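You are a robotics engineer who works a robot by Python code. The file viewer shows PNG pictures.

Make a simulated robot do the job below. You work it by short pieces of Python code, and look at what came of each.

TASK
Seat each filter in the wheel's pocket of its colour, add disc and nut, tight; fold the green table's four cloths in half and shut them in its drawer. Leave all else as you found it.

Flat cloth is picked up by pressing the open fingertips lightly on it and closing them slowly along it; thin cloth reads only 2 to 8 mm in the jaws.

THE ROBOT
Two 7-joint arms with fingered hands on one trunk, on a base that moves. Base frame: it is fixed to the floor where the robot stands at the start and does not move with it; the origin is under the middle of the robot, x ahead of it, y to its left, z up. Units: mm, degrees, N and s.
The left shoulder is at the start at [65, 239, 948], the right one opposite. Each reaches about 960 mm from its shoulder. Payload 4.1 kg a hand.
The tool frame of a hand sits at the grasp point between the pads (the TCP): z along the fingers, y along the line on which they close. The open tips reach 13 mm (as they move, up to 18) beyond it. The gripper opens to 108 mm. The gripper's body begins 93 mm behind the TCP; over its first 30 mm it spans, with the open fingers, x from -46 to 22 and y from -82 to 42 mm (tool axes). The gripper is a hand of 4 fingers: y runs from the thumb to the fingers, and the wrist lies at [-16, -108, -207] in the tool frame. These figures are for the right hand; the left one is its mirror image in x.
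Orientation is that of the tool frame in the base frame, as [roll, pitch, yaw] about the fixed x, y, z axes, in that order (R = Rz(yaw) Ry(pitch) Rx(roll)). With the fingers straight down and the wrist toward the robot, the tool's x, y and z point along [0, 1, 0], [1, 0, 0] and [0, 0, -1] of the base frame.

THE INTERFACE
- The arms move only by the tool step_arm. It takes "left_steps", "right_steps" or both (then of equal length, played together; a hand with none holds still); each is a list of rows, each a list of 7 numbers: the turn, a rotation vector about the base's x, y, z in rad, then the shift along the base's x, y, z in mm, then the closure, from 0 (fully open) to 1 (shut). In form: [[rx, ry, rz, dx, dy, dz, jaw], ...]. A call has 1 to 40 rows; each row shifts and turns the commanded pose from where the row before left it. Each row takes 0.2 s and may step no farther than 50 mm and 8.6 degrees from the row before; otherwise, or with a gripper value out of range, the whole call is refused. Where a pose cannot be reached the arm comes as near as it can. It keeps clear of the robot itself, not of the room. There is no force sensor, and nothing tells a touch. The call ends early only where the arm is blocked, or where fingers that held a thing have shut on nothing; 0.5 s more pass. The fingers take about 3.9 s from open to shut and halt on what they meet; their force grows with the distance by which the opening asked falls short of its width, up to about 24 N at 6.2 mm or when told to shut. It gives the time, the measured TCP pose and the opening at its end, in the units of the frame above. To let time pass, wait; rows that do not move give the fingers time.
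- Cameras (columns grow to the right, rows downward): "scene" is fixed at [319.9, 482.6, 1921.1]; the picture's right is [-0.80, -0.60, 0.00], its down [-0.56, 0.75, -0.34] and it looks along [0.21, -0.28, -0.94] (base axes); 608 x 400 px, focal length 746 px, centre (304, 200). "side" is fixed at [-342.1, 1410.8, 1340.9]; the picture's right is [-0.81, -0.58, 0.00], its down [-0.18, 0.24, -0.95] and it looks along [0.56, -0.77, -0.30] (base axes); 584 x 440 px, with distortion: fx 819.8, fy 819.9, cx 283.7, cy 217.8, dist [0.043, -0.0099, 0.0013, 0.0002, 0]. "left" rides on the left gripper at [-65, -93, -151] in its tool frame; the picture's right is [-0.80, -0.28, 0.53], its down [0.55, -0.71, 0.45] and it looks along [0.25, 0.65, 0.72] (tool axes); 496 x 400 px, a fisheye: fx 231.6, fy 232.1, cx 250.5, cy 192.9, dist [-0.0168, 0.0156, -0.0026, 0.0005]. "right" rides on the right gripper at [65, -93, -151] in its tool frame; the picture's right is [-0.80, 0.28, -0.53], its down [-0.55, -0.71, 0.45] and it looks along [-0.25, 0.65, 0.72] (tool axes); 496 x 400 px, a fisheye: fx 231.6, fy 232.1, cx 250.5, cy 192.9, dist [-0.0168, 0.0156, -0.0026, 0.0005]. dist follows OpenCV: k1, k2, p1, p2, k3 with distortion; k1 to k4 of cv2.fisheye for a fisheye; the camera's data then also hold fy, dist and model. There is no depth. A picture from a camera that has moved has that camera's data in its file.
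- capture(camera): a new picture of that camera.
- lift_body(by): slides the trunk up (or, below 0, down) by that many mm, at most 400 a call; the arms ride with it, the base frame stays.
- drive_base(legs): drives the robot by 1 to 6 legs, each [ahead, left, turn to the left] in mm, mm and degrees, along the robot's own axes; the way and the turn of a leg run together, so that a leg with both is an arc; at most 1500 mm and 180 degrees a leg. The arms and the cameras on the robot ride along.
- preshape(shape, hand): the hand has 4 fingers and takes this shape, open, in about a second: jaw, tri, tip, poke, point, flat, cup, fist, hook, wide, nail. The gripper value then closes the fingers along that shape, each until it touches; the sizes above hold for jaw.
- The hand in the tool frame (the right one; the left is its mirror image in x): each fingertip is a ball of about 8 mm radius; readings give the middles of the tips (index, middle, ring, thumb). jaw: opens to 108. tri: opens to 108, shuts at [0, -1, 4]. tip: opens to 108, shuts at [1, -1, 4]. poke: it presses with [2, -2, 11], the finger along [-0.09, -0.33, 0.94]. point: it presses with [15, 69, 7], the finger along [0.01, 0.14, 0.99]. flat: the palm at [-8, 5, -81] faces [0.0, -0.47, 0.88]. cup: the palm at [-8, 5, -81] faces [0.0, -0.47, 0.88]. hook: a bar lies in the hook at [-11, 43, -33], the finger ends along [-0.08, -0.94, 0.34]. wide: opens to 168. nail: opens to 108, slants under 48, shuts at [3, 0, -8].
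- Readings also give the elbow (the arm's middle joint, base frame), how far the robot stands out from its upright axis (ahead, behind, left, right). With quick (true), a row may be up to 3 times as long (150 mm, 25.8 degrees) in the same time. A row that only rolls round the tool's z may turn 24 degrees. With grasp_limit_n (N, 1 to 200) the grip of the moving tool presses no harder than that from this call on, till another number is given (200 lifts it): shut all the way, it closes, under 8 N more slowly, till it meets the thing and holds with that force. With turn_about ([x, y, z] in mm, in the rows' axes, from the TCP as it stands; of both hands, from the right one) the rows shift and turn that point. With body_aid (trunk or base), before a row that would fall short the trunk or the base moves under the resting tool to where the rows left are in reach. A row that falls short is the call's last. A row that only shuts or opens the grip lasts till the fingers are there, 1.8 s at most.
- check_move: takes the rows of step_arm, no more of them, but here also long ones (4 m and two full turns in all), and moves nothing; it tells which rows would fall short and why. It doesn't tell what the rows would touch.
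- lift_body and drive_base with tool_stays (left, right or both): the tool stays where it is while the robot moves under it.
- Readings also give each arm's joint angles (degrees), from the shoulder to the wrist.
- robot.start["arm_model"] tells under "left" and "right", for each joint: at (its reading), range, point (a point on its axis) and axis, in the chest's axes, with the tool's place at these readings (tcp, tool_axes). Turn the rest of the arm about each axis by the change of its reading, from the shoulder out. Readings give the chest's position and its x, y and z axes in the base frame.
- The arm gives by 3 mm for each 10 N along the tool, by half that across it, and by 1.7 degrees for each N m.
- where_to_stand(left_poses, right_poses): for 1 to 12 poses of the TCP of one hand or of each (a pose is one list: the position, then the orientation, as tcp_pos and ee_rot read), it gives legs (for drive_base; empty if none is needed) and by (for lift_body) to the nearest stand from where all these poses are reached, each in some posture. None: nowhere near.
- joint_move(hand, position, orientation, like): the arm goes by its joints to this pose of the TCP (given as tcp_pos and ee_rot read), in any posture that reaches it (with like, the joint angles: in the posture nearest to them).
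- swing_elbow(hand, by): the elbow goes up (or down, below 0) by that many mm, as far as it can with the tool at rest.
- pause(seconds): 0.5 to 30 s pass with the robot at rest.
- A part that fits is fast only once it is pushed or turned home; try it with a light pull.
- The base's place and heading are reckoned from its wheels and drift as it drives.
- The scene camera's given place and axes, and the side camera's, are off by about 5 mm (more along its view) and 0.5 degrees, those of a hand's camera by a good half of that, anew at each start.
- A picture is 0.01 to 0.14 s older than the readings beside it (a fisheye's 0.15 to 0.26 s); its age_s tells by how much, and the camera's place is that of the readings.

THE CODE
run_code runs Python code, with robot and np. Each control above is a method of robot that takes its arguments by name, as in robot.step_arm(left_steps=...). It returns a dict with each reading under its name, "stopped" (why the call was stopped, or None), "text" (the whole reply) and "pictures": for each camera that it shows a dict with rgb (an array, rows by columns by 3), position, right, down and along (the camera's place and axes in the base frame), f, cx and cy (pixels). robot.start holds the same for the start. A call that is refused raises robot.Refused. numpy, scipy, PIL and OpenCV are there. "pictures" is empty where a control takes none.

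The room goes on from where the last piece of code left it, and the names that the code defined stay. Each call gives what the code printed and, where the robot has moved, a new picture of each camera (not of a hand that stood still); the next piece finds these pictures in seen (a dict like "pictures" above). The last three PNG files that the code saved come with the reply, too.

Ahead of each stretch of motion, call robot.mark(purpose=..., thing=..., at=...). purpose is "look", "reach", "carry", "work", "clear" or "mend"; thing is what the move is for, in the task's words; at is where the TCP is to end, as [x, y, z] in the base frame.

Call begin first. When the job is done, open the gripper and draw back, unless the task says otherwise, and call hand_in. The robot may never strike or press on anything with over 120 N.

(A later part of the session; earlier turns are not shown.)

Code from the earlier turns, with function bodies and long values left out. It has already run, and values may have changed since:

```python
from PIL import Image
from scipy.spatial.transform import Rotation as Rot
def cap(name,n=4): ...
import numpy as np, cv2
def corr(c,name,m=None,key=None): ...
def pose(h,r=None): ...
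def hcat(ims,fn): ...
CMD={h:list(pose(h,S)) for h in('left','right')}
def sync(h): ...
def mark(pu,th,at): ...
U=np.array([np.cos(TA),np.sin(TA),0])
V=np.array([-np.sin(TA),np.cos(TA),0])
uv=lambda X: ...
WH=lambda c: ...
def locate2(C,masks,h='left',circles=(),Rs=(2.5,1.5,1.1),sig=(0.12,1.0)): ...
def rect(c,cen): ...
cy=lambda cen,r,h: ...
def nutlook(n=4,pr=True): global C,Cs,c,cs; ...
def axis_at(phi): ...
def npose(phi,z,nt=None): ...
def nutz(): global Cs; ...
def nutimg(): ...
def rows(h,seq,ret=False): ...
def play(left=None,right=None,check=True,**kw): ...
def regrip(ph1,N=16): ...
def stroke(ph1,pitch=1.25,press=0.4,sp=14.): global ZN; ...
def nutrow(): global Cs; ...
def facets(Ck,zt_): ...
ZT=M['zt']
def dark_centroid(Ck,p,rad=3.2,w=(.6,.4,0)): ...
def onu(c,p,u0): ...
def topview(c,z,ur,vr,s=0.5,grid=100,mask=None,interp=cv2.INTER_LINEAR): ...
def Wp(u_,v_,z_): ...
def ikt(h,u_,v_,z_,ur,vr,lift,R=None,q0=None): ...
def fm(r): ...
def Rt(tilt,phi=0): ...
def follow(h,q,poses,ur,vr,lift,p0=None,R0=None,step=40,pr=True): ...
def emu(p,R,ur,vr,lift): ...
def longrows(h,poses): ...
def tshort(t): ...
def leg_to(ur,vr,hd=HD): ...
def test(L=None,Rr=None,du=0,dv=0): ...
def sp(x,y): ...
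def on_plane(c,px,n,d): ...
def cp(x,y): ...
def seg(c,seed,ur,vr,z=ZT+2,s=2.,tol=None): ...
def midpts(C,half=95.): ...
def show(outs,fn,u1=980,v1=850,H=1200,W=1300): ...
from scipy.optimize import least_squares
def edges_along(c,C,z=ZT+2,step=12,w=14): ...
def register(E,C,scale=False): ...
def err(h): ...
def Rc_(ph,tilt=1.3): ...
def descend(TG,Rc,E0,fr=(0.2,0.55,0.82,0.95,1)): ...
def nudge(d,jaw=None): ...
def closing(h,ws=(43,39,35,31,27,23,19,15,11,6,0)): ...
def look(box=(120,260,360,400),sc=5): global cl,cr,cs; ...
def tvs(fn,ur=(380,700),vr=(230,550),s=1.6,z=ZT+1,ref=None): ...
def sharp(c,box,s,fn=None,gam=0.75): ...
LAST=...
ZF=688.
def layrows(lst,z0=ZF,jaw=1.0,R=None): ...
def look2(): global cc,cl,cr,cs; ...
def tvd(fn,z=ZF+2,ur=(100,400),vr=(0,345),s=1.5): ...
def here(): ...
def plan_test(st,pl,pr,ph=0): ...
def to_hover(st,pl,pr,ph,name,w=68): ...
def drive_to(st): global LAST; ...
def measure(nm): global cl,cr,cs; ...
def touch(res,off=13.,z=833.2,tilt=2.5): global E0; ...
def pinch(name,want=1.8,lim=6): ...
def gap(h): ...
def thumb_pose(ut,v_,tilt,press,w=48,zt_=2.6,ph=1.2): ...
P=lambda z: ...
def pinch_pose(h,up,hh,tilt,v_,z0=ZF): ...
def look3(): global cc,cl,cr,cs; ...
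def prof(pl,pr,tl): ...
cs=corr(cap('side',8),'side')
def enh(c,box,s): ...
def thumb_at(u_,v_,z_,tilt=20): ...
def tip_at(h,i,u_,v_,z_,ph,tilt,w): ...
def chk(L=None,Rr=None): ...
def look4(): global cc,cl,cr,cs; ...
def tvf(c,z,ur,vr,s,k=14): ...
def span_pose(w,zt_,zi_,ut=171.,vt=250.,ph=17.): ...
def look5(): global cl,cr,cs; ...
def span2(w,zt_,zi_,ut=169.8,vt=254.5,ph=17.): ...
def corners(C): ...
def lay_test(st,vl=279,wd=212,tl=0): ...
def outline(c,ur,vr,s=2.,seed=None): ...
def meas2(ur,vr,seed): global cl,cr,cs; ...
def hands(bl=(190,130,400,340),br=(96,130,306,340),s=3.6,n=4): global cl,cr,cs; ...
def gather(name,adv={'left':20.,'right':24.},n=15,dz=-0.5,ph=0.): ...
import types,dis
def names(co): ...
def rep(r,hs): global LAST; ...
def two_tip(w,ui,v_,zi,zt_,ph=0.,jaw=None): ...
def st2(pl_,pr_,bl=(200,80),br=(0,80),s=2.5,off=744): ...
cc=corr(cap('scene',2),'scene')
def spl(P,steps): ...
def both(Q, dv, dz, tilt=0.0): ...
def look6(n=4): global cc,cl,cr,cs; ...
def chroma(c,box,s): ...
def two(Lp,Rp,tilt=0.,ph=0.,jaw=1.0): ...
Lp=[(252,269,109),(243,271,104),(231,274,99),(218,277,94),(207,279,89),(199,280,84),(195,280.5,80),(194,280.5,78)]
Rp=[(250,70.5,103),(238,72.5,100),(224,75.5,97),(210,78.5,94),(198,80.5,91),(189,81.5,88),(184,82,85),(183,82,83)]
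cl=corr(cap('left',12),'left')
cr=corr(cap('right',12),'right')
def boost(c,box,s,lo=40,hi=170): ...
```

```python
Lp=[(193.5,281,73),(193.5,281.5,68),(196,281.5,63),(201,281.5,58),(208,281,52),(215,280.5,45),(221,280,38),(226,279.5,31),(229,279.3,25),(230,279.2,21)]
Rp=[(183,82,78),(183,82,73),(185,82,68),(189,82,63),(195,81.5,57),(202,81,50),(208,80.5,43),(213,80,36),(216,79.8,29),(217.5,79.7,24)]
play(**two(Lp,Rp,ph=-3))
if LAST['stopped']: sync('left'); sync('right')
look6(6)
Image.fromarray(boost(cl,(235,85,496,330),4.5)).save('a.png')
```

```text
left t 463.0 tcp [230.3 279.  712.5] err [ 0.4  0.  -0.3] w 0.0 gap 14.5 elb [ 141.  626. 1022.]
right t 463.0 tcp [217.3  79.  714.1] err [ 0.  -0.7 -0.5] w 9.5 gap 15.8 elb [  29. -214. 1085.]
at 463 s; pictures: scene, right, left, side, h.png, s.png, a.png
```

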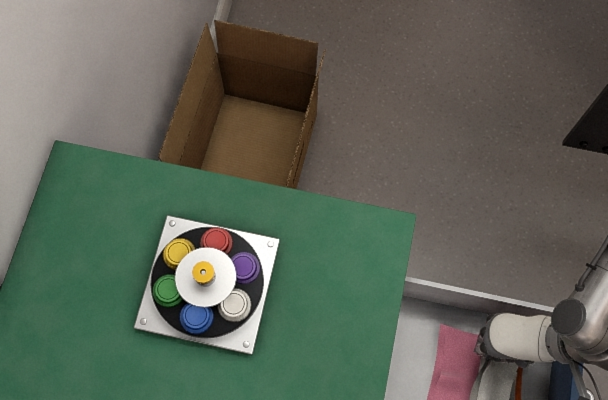

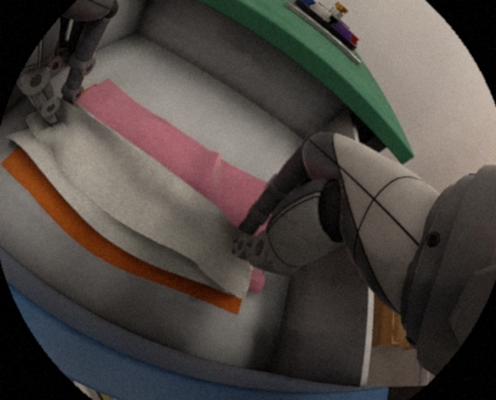

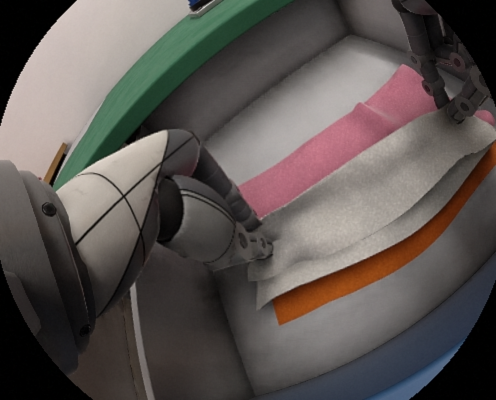

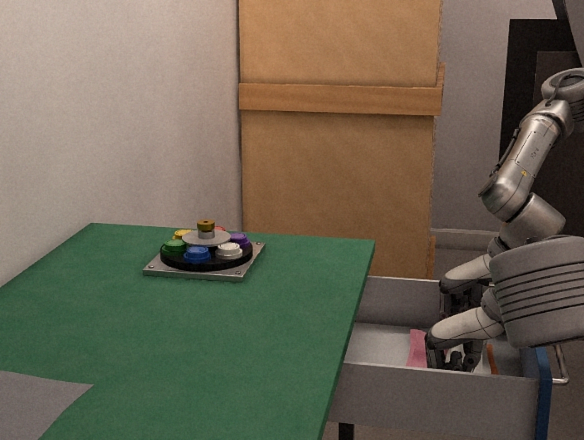

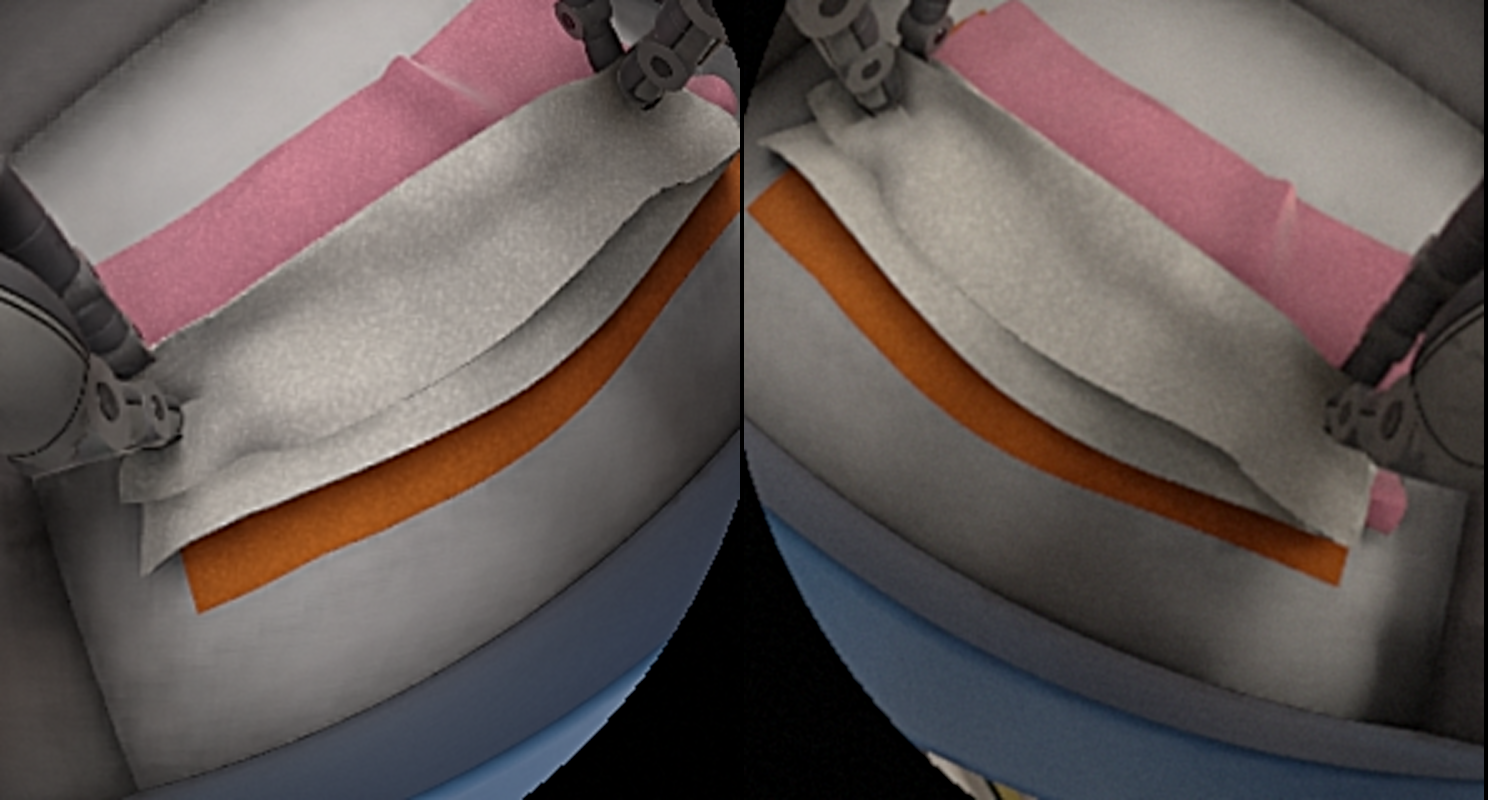

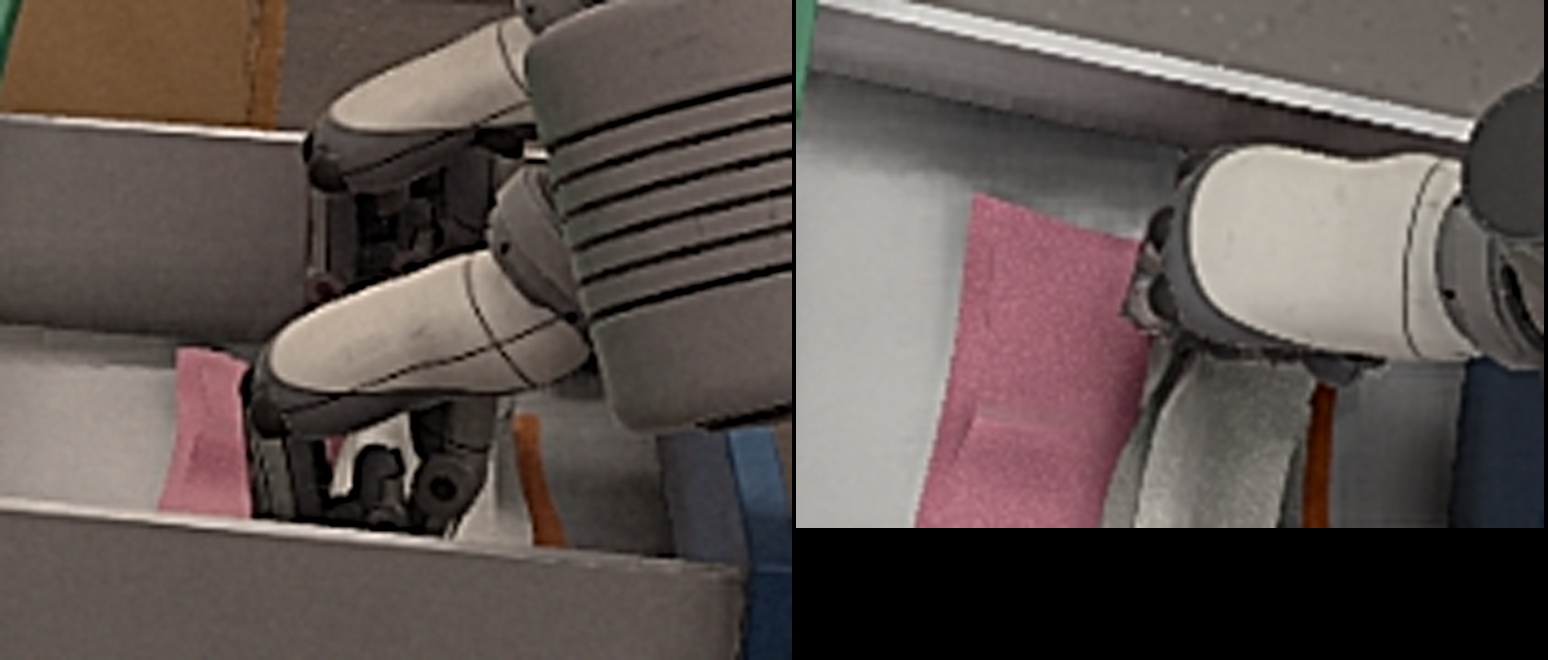

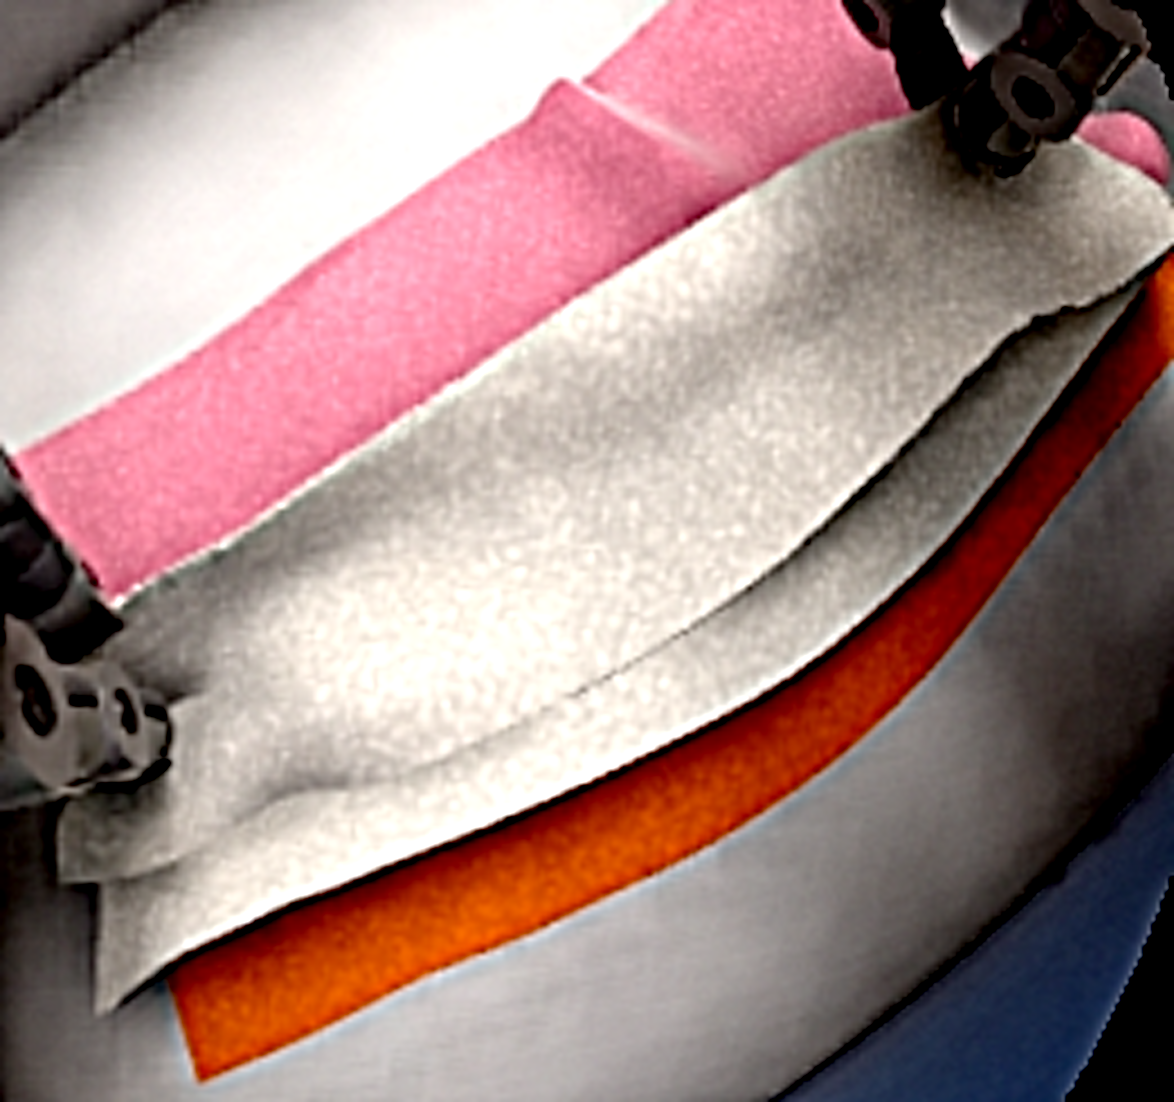

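```python
for vl in (280,340,400):
  for tl in (50,60):
    L=[(Wp(230,280,900),Rt(0)),(Wp(330,vl,1030),Rt(0)),(Wp(540,vl,1025),Rt(0)),(Wp(375,vl,890),Rt(0)),(Wp(405,vl,838),Rt(0)),(Wp(380,vl,875),Rt(15)),(Wp(335,vl,852),Rt(tl)),(Wp(368,vl,824),Rt(tl)),(Wp(380,vl,900),Rt(30)),(Wp(330,vl,1080),Rt(0))]
    Rr=[(p-199*V,R) for p,R in L]
    print(vl,tl,'L',test(L,None),'| R',test(None,Rr))
```

```text
280 50 L every row is in reach | R right hand would fall short: row 7, 8, 9 (row 7: joint 5 at its end (1 is at the shoulder); short by 28.0 mm and 19.0 degrees; another posture of the arm reaches the last pose; with body_aid the robot
280 60 L every row is in reach | R right hand would fall short: row 7, 8, 9 (row 7: joint 5 at its end (1 is at the shoulder); short by 32.0 mm and 28.0 degrees; another posture of the arm reaches the last pose; with body_aid the robot
340 50 L every row is in reach | R right hand would fall short: row 7, 8, 9 (row 7: joint 3, 5 at its end (1 is at the shoulder); short by 20.0 mm and 14.0 degrees; another posture of the arm reaches the last pose; with body_aid the ro
340 60 L every row is in reach | R right hand would fall short: row 7, 8, 9 (row 7: joint 3, 5 at its end (1 is at the shoulder); short by 25.0 mm and 23.0 degrees; another posture of the arm reaches the last pose; with body_aid the ro
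400 50 L every row is in reach | R right hand would fall short: row 7, 8, 9 (row 7: the arm would meet the other arm; short by 18.0 mm and 13.0 degrees; another posture of the arm reaches the last pose; with body_aid the robot looks fo
400 60 L every row is in reach | R right hand would fall short: row 7, 8, 9 (row 7: the arm would meet the other arm; short by 24.0 mm and 21.0 degrees; another posture of the arm reaches the last pose; with body_aid the robot looks fo
at 463 s; pictures: scene, side
```

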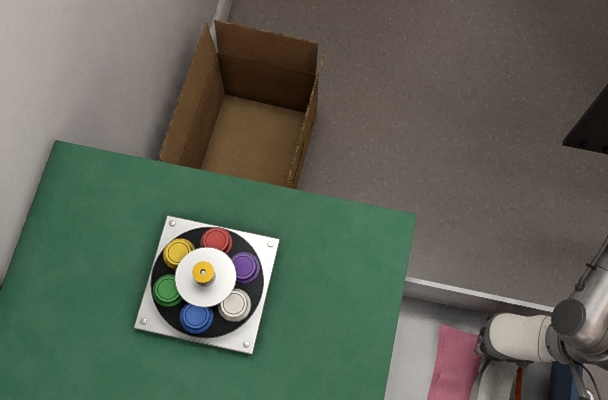

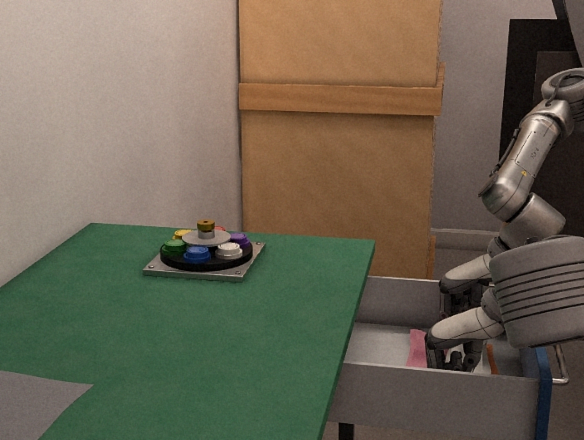

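```python
am=robot.start['arm_model']
for h in ('left','right'):
    print(h,am[h].keys() if isinstance(am[h],dict) else type(am[h]))
print(am['right'])
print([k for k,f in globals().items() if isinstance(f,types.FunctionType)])
print(LAST['right_joint angles'],LAST['left_joint angles'],LAST['chest position'],LAST['chest axes'],LAST['trunk travel left (down, up)'])
```

```text
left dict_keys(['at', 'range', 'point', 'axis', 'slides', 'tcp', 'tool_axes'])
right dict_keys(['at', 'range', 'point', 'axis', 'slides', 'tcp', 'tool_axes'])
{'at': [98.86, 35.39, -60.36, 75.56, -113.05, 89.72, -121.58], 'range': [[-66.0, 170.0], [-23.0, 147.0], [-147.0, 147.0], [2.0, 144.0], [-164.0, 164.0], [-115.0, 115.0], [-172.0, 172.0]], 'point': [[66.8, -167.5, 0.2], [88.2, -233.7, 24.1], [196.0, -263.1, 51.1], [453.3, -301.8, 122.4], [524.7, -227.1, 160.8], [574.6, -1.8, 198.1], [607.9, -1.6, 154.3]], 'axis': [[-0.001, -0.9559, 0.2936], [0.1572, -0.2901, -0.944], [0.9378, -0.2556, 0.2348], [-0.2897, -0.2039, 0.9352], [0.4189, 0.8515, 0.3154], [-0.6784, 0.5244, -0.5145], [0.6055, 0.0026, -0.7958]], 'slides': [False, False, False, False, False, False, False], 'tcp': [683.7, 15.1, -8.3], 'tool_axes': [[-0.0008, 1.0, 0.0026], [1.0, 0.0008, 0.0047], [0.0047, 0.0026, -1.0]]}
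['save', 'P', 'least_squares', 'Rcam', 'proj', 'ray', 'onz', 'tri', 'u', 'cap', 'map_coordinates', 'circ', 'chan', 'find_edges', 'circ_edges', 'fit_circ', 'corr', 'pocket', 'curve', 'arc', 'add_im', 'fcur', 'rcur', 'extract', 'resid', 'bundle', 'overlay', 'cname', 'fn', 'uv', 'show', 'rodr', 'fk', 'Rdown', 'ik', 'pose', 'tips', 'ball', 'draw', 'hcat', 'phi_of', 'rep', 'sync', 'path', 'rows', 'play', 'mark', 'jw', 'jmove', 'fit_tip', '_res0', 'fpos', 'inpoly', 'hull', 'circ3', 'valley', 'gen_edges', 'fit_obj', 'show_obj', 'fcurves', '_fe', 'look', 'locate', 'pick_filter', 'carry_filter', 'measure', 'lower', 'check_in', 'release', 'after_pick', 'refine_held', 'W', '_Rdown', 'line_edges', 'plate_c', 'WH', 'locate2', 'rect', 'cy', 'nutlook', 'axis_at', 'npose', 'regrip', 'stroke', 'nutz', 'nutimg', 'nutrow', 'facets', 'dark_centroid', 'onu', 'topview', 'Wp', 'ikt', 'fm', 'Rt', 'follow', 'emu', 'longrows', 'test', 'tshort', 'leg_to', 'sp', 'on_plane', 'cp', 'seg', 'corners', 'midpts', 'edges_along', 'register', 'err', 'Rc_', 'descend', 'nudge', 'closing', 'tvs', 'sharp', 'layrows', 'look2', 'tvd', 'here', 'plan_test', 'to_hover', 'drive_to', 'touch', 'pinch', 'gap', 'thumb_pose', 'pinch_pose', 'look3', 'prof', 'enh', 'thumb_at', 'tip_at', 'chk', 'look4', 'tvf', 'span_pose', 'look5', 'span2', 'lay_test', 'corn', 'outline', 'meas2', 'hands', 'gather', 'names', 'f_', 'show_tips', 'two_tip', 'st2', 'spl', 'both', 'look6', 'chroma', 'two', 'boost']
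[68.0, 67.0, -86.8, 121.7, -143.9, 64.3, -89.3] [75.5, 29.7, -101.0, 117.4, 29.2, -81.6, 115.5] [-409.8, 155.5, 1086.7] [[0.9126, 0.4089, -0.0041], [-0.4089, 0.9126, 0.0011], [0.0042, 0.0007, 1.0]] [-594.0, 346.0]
at 463 s; pictures: none, as the robot has not moved
```

```python
def FK7(h,q):
    m=am[h]; p=np.array(m['tcp'],float); Rm=np.array(m['tool_axes'],float).T; el=np.array(m['point'][3],float)
    for i in range(6,-1,-1):
        a=np.array(m['axis'][i],float); a/=np.linalg.norm(a); Q=Rot.from_rotvec(a*np.radians(q[i]-m['at'][i])).as_matrix(); o_=np.array(m['point'][i])
        p=o_+Q@(p-o_); Rm=Q@Rm
        if i<3: el=o_+Q@(el-o_)
    return p,Rm,el
CH=np.array(LAST['chest position'],float); CA=np.array(LAST['chest axes'],float).T
p_,R_m,e_=FK7('right',LAST['right_joint angles']); print(CH+CA@p_,pose('right')[0],np.degrees(Rot.from_matrix(CA@R_m@pose('right')[1].T).magnitude()))
def IK7(h,p,R,q0,ch=CH,j3=None):
    rg=np.array(am[h]['range']); pc=CA.T@(p-ch); Rc=CA.T@R
    def f(q):
        a,b,_=FK7(h,q); r=[*(a-pc),*(300*Rot.from_matrix(b@Rc.T).as_rotvec())]
        return np.r_[r,0.01*(q-q0)] if j3 is None else np.r_[r,3*(q[2]-j3)]
    s=least_squares(f,np.clip(q0,rg[:,0]+3.1,rg[:,1]-3.1),bounds=(rg[:,0]+3,rg[:,1]-3)); return s.x,np.abs(s.fun[:6]).max(),uv(ch+CA@FK7(h,s.x)[2])
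qR=np.array(LAST['right_joint angles'])
for name,q0 in (('now',qR),('flip',np.array([60,50,-70,110,30,-70,80.]))):
  for tl in (0,30,50):
    out=[]
    for j3 in (-140,-120,-100,-80,-60,-40,-20):
        q,e,el=IK7('right',Wp(368,100,824),Rt(tl),q0,j3=j3)
        if e<1.5: out.append((q.round().astype(int).tolist(),el.round().astype(int).tolist()))
    print(name,tl); [print('   ',o_) for o_ in out]
```

```text
[164.84 158.07 715.62] [166.6 160.3 714.1] 0.21390605839370505
now 0
    ([116, 46, -140, 93, -106, 24, -94], [96, -42, 1291])
    ([105, 55, -120, 94, -110, 37, -104], [89, -110, 1240])
    ([92, 60, -100, 94, -115, 48, -111], [80, -151, 1183])
    ([79, 61, -80, 95, -120, 58, -118], [71, -174, 1123])
    ([65, 58, -60, 95, -125, 68, -126], [62, -182, 1058])
    ([53, 52, -40, 96, -133, 78, -135], [51, -172, 984])
    ([43, 40, -20, 97, -144, 89, -148], [38, -132, 903])
now 30
now 50
flip 0
    ([111, 53, -140, 112, 36, -33, 118], [86, -96, 1263])
    ([98, 60, -120, 113, 42, -45, 102], [77, -146, 1206])
    ([84, 63, -100, 114, 44, -55, 90], [68, -176, 1144])
    ([70, 61, -80, 114, 44, -65, 81], [58, -189, 1077])
    ([56, 55, -60, 113, 41, -76, 70], [47, -182, 999])
    ([44, 43, -40, 111, 33, -88, 56], [35, -142, 908])
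    ([37, 23, -20, 108, 18, -99, 35], [22, -43, 824])
flip 30
    ([100, 55, -140, 117, -8, -64, 146], [93, -125, 1202])
    ([85, 62, -120, 118, -8, -65, 129], [68, -176, 1138])
    ([70, 64, -100, 118, -7, -65, 115], [44, -203, 1074])
    ([54, 61, -80, 118, -6, -66, 100], [19, -212, 1005])
    ([40, 54, -60, 117, -6, -67, 84], [-11, -199, 925])
    ([27, 40, -40, 117, -7, -68, 62], [-46, -146, 831])
    ([20, 17, -20, 116, -9, -68, 33], [-78, -25, 750])
flip 50
    ([90, 51, -140, 113, -23, -87, 152], [109, -117, 1141])
    ([76, 58, -120, 112, -30, -81, 137], [74, -171, 1082])
    ([61, 60, -100, 111, -34, -75, 125], [38, -199, 1021])
    ([46, 58, -80, 111, -37, -68, 113], [-1, -208, 956])
    ([31, 51, -60, 110, -39, -60, 99], [-44, -195, 882])
    ([19, 38, -40, 109, -40, -50, 79], [-95, -141, 797])
    ([10, 15, -20, 110, -32, -39, 45], [-143, -14, 724])
at 463 s; pictures: none, as the robot has not moved
```

```python
qf=np.array([61,60,-100,111,-34,-75,125.])
for back in (0,50,90):
    ch=CH-back*U; print('base back',back)
    for (a,b,c,tl) in [(335,80,852,52),(368,80,824,52),(400,80,900,40),(380,80,1090,20),(260,70,1070,10),(175,70,960,0),(190,70,930,0),(310,70,820,0),(250,70,770,0),(200,70,720,0)]:
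        best=[]
        for j3 in (-120,-100,-80,-60):
            q,e,el=IK7('right',Wp(a,b,c),Rt(tl),np.array([70,60,j3,114,10,-65,100.]),ch=ch,j3=j3)
            best.append(f'{q.round().astype(int).tolist()}' if e<1.5 else f'x{e:.0f}')
        print((a,b,c,tl),*best)
```

```text
base back 0
(335, 80, 852, 52) [75, 63, -120, 119, -34, -84, 135] [60, 66, -100, 119, -37, -78, 124] [44, 64, -80, 118, -39, -71, 113] [30, 57, -60, 118, -41, -63, 100]
(368, 80, 824, 52) [74, 60, -120, 111, -34, -81, 139] [60, 62, -100, 110, -38, -74, 128] [45, 60, -80, 110, -41, -67, 117] [30, 54, -60, 109, -43, -58, 104]
(400, 80, 900, 40) [90, 66, -120, 116, -13, -65, 131] [74, 68, -100, 117, -13, -64, 118] [59, 66, -80, 117, -12, -63, 105] [45, 59, -60, 116, -11, -63, 89]
(380, 80, 1090, 20) [123, 74, -120, 122, 48, -49, 95] [109, 76, -100, 122, 49, -58, 88] [93, 75, -80, 122, 49, -67, 81] [79, 70, -60, 121, 48, -76, 74]
(260, 70, 1070, 10) [130, 84, -120, 139, 61, -58, 90] [114, 86, -100, 139, 62, -65, 87] [98, 85, -80, 139, 63, -73, 84] [82, 82, -60, 139, 63, -81, 80]
(175, 70, 960, 0) x42 x43 x43 x42
(190, 70, 930, 0) x34 x36 x36 x34
(310, 70, 820, 0) [96, 69, -120, 124, 35, -49, 104] [81, 71, -100, 124, 38, -58, 93] [66, 69, -80, 125, 40, -66, 84] [51, 64, -60, 124, 39, -76, 74]
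(250, 70, 770, 0) [87, 70, -120, 131, 22, -55, 112] [71, 72, -100, 131, 25, -62, 100] [55, 70, -80, 132, 28, -69, 90] [40, 64, -60, 131, 28, -77, 78]
(200, 70, 720, 0) [77, 69, -120, 133, 10, -61, 117] [61, 71, -100, 134, 14, -66, 104] [45, 69, -80, 134, 16, -71, 92] [29, 62, -60, 134, 17, -78, 79]
base back 50
(335, 80, 852, 52) [78, 61, -120, 111, -31, -78, 139] [63, 63, -100, 111, -34, -72, 127] [48, 61, -80, 110, -37, -66, 115] [34, 55, -60, 109, -39, -59, 102]
(368, 80, 824, 52) [77, 57, -120, 102, -31, -75, 142] [63, 59, -100, 102, -36, -68, 131] [49, 57, -80, 101, -39, -62, 119] [35, 51, -60, 100, -42, -54, 105]
(400, 80, 900, 40) [91, 62, -120, 107, -12, -58, 133] [76, 64, -100, 107, -11, -58, 119] [62, 62, -80, 107, -10, -57, 104] [48, 56, -60, 107, -9, -58, 88]
(380, 80, 1090, 20) [121, 69, -120, 112, 50, -45, 92] [107, 71, -100, 112, 51, -54, 84] [93, 70, -80, 112, 50, -63, 77] [79, 65, -60, 111, 47, -73, 68]
(260, 70, 1070, 10) [128, 79, -120, 130, 62, -54, 88] [112, 81, -100, 130, 62, -62, 83] [96, 81, -80, 130, 62, -71, 80] [81, 77, -60, 130, 61, -80, 75]
(175, 70, 960, 0) x8 x9 x9 x8
(190, 70, 930, 0) [111, 80, -120, 140, 49, -56, 98] [95, 82, -100, 141, 51, -64, 92] [79, 81, -80, 141, 53, -72, 87] [64, 76, -60, 140, 54, -81, 82]
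(310, 70, 820, 0) [97, 64, -120, 114, 41, -44, 100] [82, 66, -100, 115, 43, -54, 89] [68, 65, -80, 115, 43, -63, 79] [54, 60, -60, 114, 41, -73, 69]
(250, 70, 770, 0) [89, 66, -120, 122, 27, -49, 109] [74, 68, -100, 123, 30, -57, 97] [59, 67, -80, 123, 32, -65, 86] [44, 61, -60, 123, 32, -74, 74]
(200, 70, 720, 0) [80, 66, -120, 126, 15, -54, 115] [65, 68, -100, 127, 19, -61, 102] [49, 66, -80, 127, 21, -67, 90] [34, 60, -60, 126, 22, -74, 76]
base back 90
(335, 80, 852, 52) [80, 58, -120, 104, -29, -73, 141] [66, 61, -100, 104, -33, -68, 129] [51, 59, -80, 103, -36, -62, 117] [38, 53, -60, 102, -37, -54, 103]
(368, 80, 824, 52) [78, 54, -120, 95, -29, -69, 145] [65, 56, -100, 94, -34, -64, 133] [51, 55, -80, 93, -38, -57, 121] [39, 49, -60, 92, -41, -49, 107]
(400, 80, 900, 40) [91, 59, -120, 98, -10, -53, 135] [77, 61, -100, 99, -9, -52, 119] [64, 59, -80, 99, -8, -53, 104] [51, 52, -60, 98, -8, -53, 87]
(380, 80, 1090, 20) [119, 64, -120, 103, 53, -41, 89] [106, 67, -100, 104, 53, -51, 80] [93, 66, -80, 103, 51, -61, 73] [80, 61, -60, 102, 47, -71, 64]
(260, 70, 1070, 10) [126, 75, -120, 123, 63, -50, 85] [111, 77, -100, 123, 63, -60, 80] [95, 77, -80, 123, 62, -69, 76] [81, 73, -60, 122, 60, -79, 71]
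(175, 70, 960, 0) [116, 79, -120, 136, 57, -54, 93] [100, 81, -100, 136, 58, -63, 88] [85, 80, -80, 136, 59, -71, 83] [69, 76, -60, 136, 59, -81, 79]
(190, 70, 930, 0) [111, 76, -120, 133, 52, -53, 95] [96, 78, -100, 133, 54, -62, 89] [80, 77, -80, 133, 55, -70, 83] [65, 73, -60, 133, 54, -80, 77]
(310, 70, 820, 0) [97, 60, -120, 107, 46, -40, 96] [83, 63, -100, 107, 47, -50, 84] [70, 61, -80, 107, 46, -60, 75] [57, 56, -60, 106, 43, -71, 65]
(250, 70, 770, 0) [90, 63, -120, 115, 31, -45, 106] [76, 65, -100, 116, 35, -54, 93] [61, 64, -80, 116, 36, -62, 82] [47, 58, -60, 115, 34, -72, 70]
(200, 70, 720, 0) [82, 64, -120, 119, 19, -50, 113] [67, 66, -100, 120, 23, -57, 99] [52, 64, -80, 120, 25, -64, 87] [38, 58, -60, 120, 25, -72, 73]
at 463 s; pictures: none, as the robot has not moved
```

```python
for v_ in (80,140,200):
  for back in (0,-60,60):
    res_=[]
    for tl in (10,15,20,25,30):
        ok=[j3 for j3 in (-140,-120,-100,-80,-60,-40,-20) if IK7('right',Wp(372,v_,826),Rt(tl),np.array([70,60,j3,100,-135,60,-115.]),ch=CH-back*U,j3=j3)[1]<1.5]
        res_.append((tl,ok))
    print(v_,back,res_)
qa=IK7('right',Wp(370,80,930),Rt(0),qR,j3=-85)[0]; qb=IK7('right',Wp(320,80,910),Rt(50),qf,j3=-95)[0]; print(qa.round(),qb.round())
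for f in np.linspace(0,1,9):
    p_,Rm,el=FK7('right',qa+(qb-qa)*f); P_=CH+CA@p_; Rw=CA@Rm
    print(uv(P_).round(),'cam',uv(P_+Rw@np.array([65,-93,-151.])).round(),'wrist',uv(P_+Rw@np.array([-16,-108,-207.])).round())
```

```text
80 0 [(10, [-140, -120, -100, -80, -60, -40, -20]), (15, [-140, -120, -100, -80, -60, -40, -20]), (20, [-140, -120, -100, -80, -60, -40, -20]), (25, [-100, -80, -60, -40, -20]), (30, [])]
80 -60 [(10, [-140, -120, -100, -80, -60, -40, -20]), (15, [-140, -120, -100, -80, -60, -40, -20]), (20, [-120, -100, -80, -60, -40, -20]), (25, [-60, -40]), (30, [])]
80 60 [(10, [-140, -120, -100, -80, -60, -40, -20]), (15, [-140, -120, -100, -80, -60, -40, -20]), (20, [-140, -120, -100, -80, -60, -40, -20]), (25, [-120, -100, -80, -60, -40, -20]), (30, [])]
140 0 [(10, [-140, -120, -100, -80, -60, -40, -20]), (15, [-140, -120, -100, -80, -60, -40, -20]), (20, [-140, -120, -100, -80, -60, -40]), (25, [-140, -120, -100, -80, -60]), (30, [])]
140 -60 [(10, [-140, -120, -100, -80, -60, -40, -20]), (15, [-140, -120, -100, -80, -60, -40, -20]), (20, [-140, -120, -100, -80, -60, -40]), (25, [-140, -120, -100, -80]), (30, [])]
140 60 [(10, [-140, -120, -100, -80, -60, -40, -20]), (15, [-140, -120, -100, -80, -60, -40, -20]), (20, [-140, -120, -100, -80, -60, -40]), (25, [-140, -120, -100, -80, -60]), (30, [])]
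200 0 [(10, [-140, -120, -100, -80, -60, -40]), (15, [-140, -120, -100, -80, -60, -40]), (20, [-140, -120, -100, -80, -60]), (25, [-140, -120, -100, -80]), (30, [-140, -120])]
200 -60 [(10, [-140, -120, -100, -80, -60, -40]), (15, [-140, -120, -100, -80, -60, -40]), (20, [-140, -120, -100, -80, -60]), (25, [-140, -120, -100, -80]), (30, [-140, -120])]
200 60 [(10, [-140, -120, -100, -80, -60, -40]), (15, [-140, -120, -100, -80, -60, -40]), (20, [-140, -120, -100, -80, -60, -40]), (25, [-140, -120, -100, -80, -60]), (30, [-140, -120, -100])]
[  91.   67.  -85.   94. -106.   59. -126.] [ 62.  71. -95. 128. -30. -77. 117.]
[370.  80. 930.] cam [ 277.  145. 1081.] wrist [ 262.   64. 1137.]
[345. 174. 924.] cam [ 279.  159. 1101.] wrist [ 242.   67. 1105.]
[326. 236. 952.] cam [ 289.  135. 1107.] wrist [ 220.   70. 1077.]
[324. 257. 988.] cam [ 292.   93. 1076.] wrist [ 198.   71. 1052.]
[ 333.  243. 1008.] cam [ 274.   63. 1012.] wrist [ 176.   71. 1030.]
[ 343.  208. 1002.] cam [231.  67. 947.] wrist [ 155.   70. 1010.]
[345. 168. 976.] cam [182.  99. 911.] wrist [134.  69. 993.]
[337. 126. 943.] cam [150. 134. 913.] wrist [113.  67. 976.]
[320.  80. 910.] cam [145. 145. 936.] wrist [ 92.  64. 960.]
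at 463 s; pictures: none, as the robot has not moved
```

```python
c0=uv(CMD['left'][0])
Q,S=spl([(c0[0],c0[1],c0[2]-3.8,0),(229,279,770,.2),(236,278,845,.5),(268,277,892,.8),(330,276,910,1),(400,275,905,1),(465,274,884,1),(513,274,853,1)],[5,9,14,19,24,28,30,30,30,30,30,30,28,26,24,21,18,15,12,9,6]); print(S)
sq={'left':[(Wp(a,b,c+3.8),Rc_(-3*(1-k),0),1.0) for a,b,c,k in Q],'right':[(Wp(a-12.6+3.6*k,b-199.3+0.6*k,c+2.6+3*(1-k)),Rc_(-3*(1-k),0),1.0) for a,b,c,k in Q]}
mark('mend','white cloth',sq['left'][-1][0])
play(**sq)
if LAST['stopped']: sync('left'); sync('right')
def look7(n=4):
    global cl,cr,cs,cc
    cs=corr(cap('side',n),'side'); cc=corr(cap('scene',n),'scene'); cl=corr(cap('left',n),'left'); cr=corr(cap('right',n),'right')
    hcat([sharp(cl,(200,80,496,400),2.5,gam=0.9),sharp(cr,(0,80,296,400),2.5,gam=0.9)],'h.png')
    hcat([sharp(cs,(230,230,410,380),4.4,gam=0.9),sharp(cc,(300,270,470,400),4.4,gam=0.9)],'s.png')
look7()
```

```text
453.4172272030201
left t 468.5 tcp [513.3 273.1 856.5] err [ 0.6 -0.8 -0.3] w 0.0 gap 16.5 elb [ 159.  533. 1101.]
right t 468.5 tcp [504.5  74.7 855.2] err [ 0.7 -0.4 -0.4] w 9.5 gap 15.8 elb [ 111. -113. 1120.]
at 469 s; pictures: scene, right, left, side, h.png, s.png
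```

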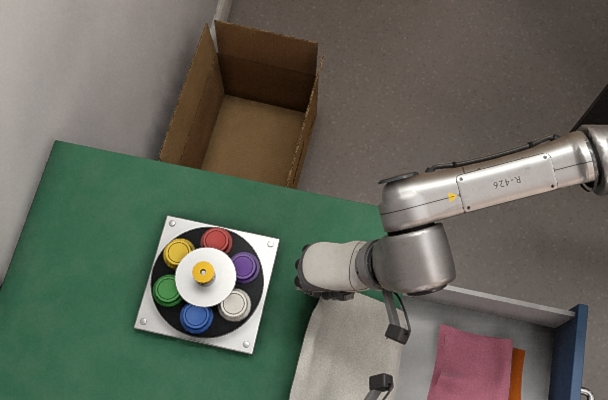

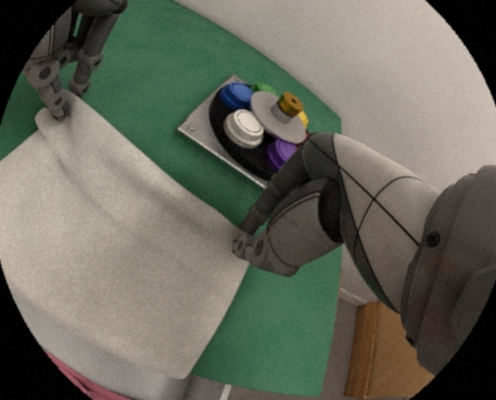

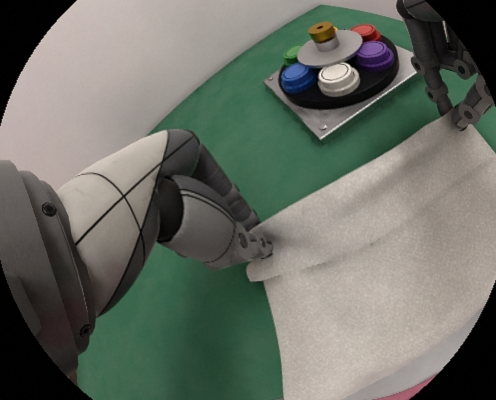

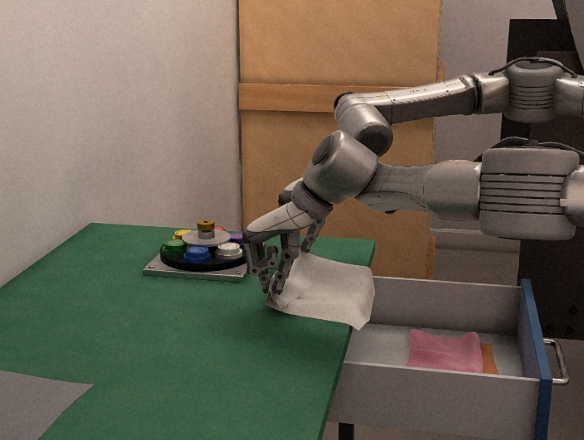

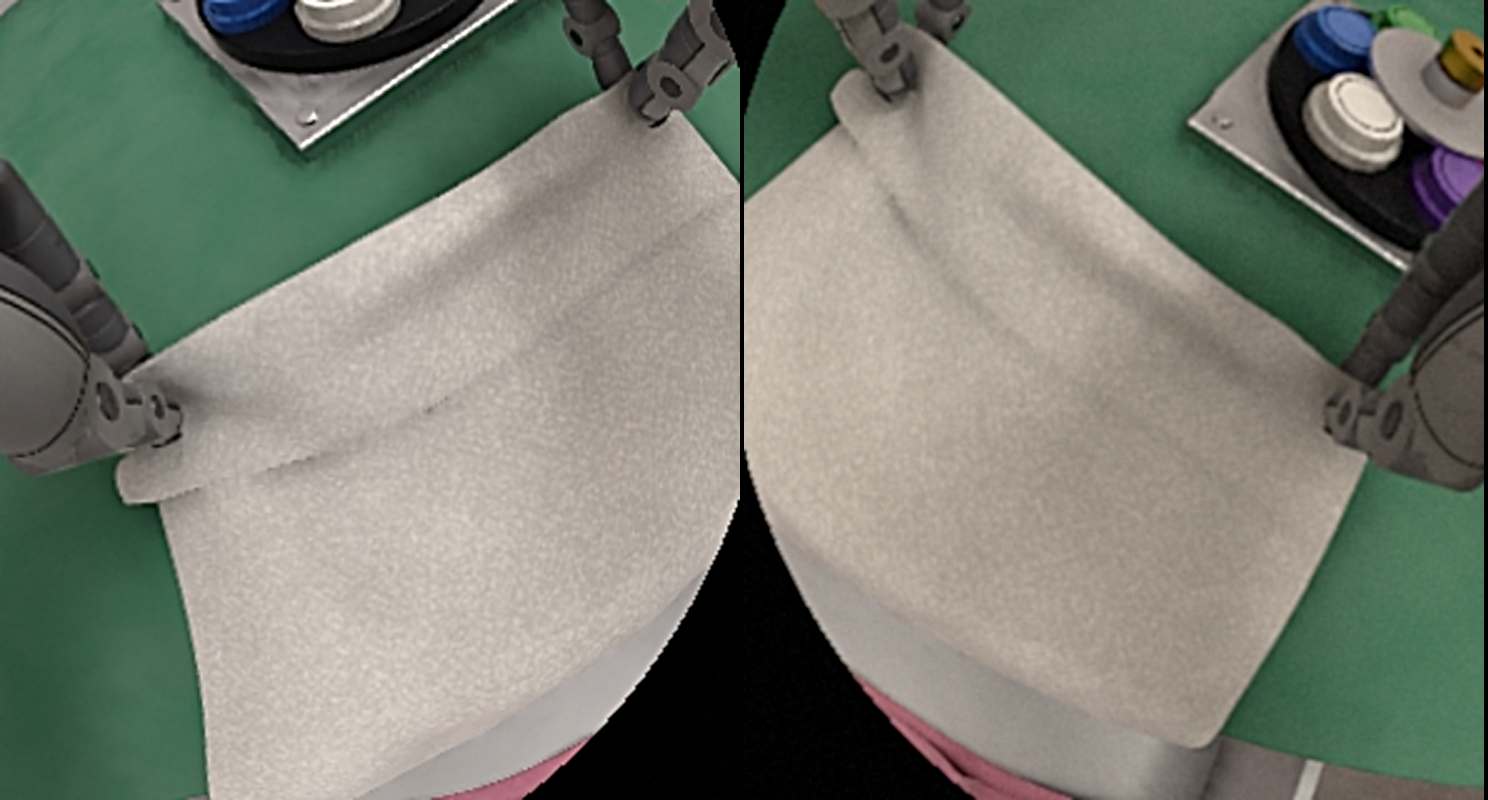

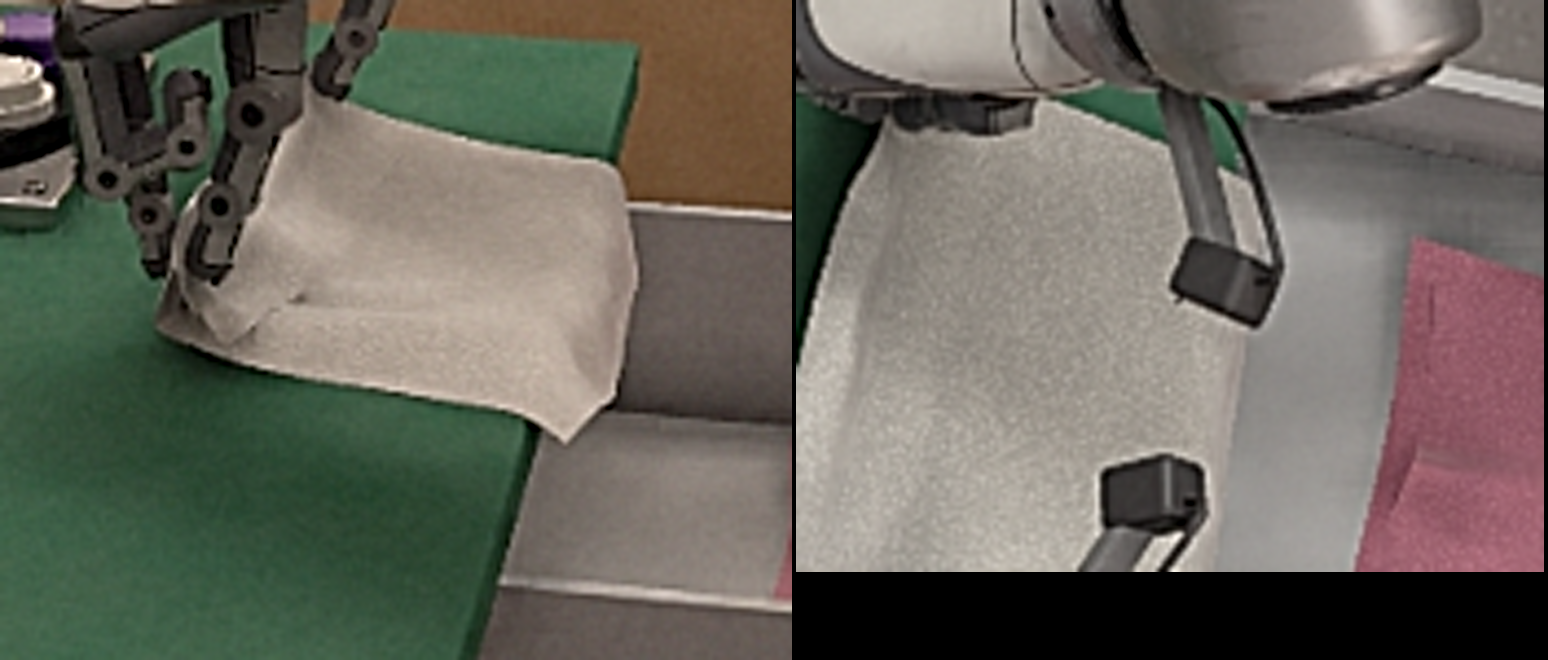

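```python
cs=corr(cap('side',10),'side')
Image.fromarray(sharp(cs,(330,255,400,345),12,gam=0.9)).save('a.png')
Z3=np.array([0,0,1.])
def sidept(x,y,box=(230,230),s=4.4): return (box[0]+(x+.5)/s-.5,box[1]+(y+.5)/s-.5)
for nm_,p in (('rimL',(528,420)),('rimR',(620,165)),('edgeL on table',(400,392)),('edgeR on table',(560,158)),('rim far',(637,45)),('rim near',(462,650))): print(nm_,on_plane(cs,sidept(*p),Z3,ZT).round(1))
for nm_,p,v_ in (('cornerL',(567,441),299),('R shoulder',(617,166),52),('R low',(632,215),52),('mid',(638,285),175)): print(nm_,on_plane(cs,sidept(*p),V,v_).round(1))
tvs('t.png',ur=(330,560),vr=(20,330),s=1.6)
```

```text
rimL [388.1 310.2 822.2]
rimR [381.8  63.4 822.2]
edgeL on table [434.3 296.1 822.2]
edgeR on table [406.4  60.1 822.2]
rim far [389.4 -85.8 822.2]
rim near [387.3 473.1 822.2]
cornerL [375.8 299.  810.4]
R shoulder [384.1  52.  817.4]
R low [377.4  52.  796.5]
mid [363.7 175.  817.7]
at 469 s; pictures: a.png, t.png
```

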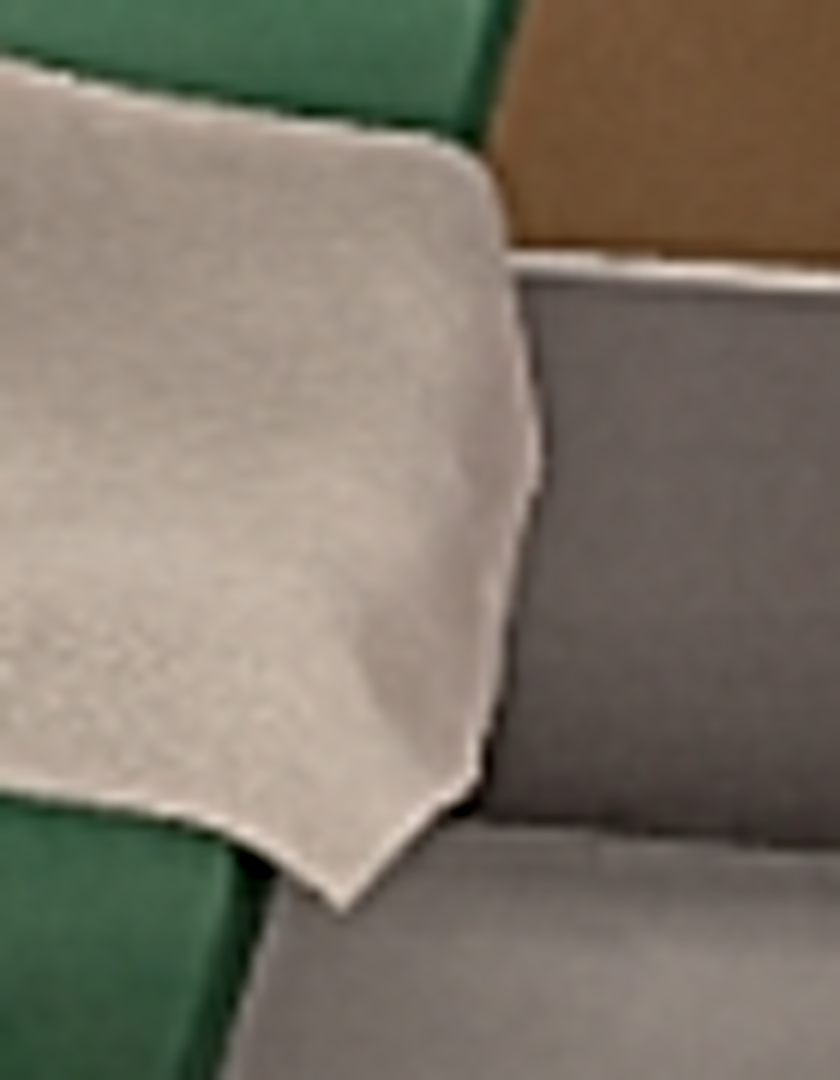

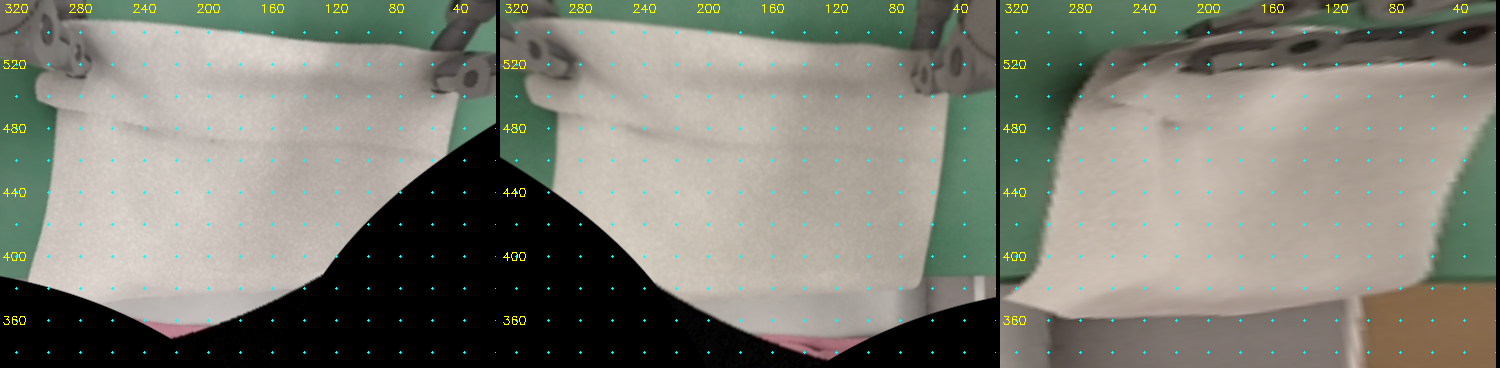

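```python
pl,pr=uv(CMD['left'][0]),uv(CMD['right'][0])
sq={'left':[(Wp(pl[0]+a,pl[1],pl[2]+b),Rt(0),1.0) for a,b in ((2,-3),(4,-7),(5.5,-10),(6.5,-12))],'right':[(Wp(pr[0]+a,pr[1],pr[2]+b),Rt(0),1.0) for a,b in ((4,-3),(8,-6),(11,-9),(13,-11))]}
play(**sq)
if LAST['stopped']: sync('left'); sync('right')
cs=corr(cap('side',10),'side'); cl=corr(cap('left',4),'left'); cr=corr(cap('right',4),'right'); cc=corr(cap('scene',4),'scene')
hcat([sharp(cs,(330,255,400,345),9,gam=0.9),sharp(cc,(360,290,430,400),7.4,gam=0.9)],'a.png')
tvs('t.png',ur=(330,560),vr=(20,330),s=1.6)
```

```text
left t 470.1 tcp [519.7 273.1 845.3] err [ 0.6 -0.7  0.5] w 0.0 gap 15.3 elb [ 159.  526. 1092.]
right t 470.1 tcp [517.5  75.  844.4] err [ 0.5 -0.2 -0.2] w 9.5 gap 15.8 elb [ 117. -101. 1110.]
at 471 s; pictures: scene, right, left, side, a.png, t.png
```

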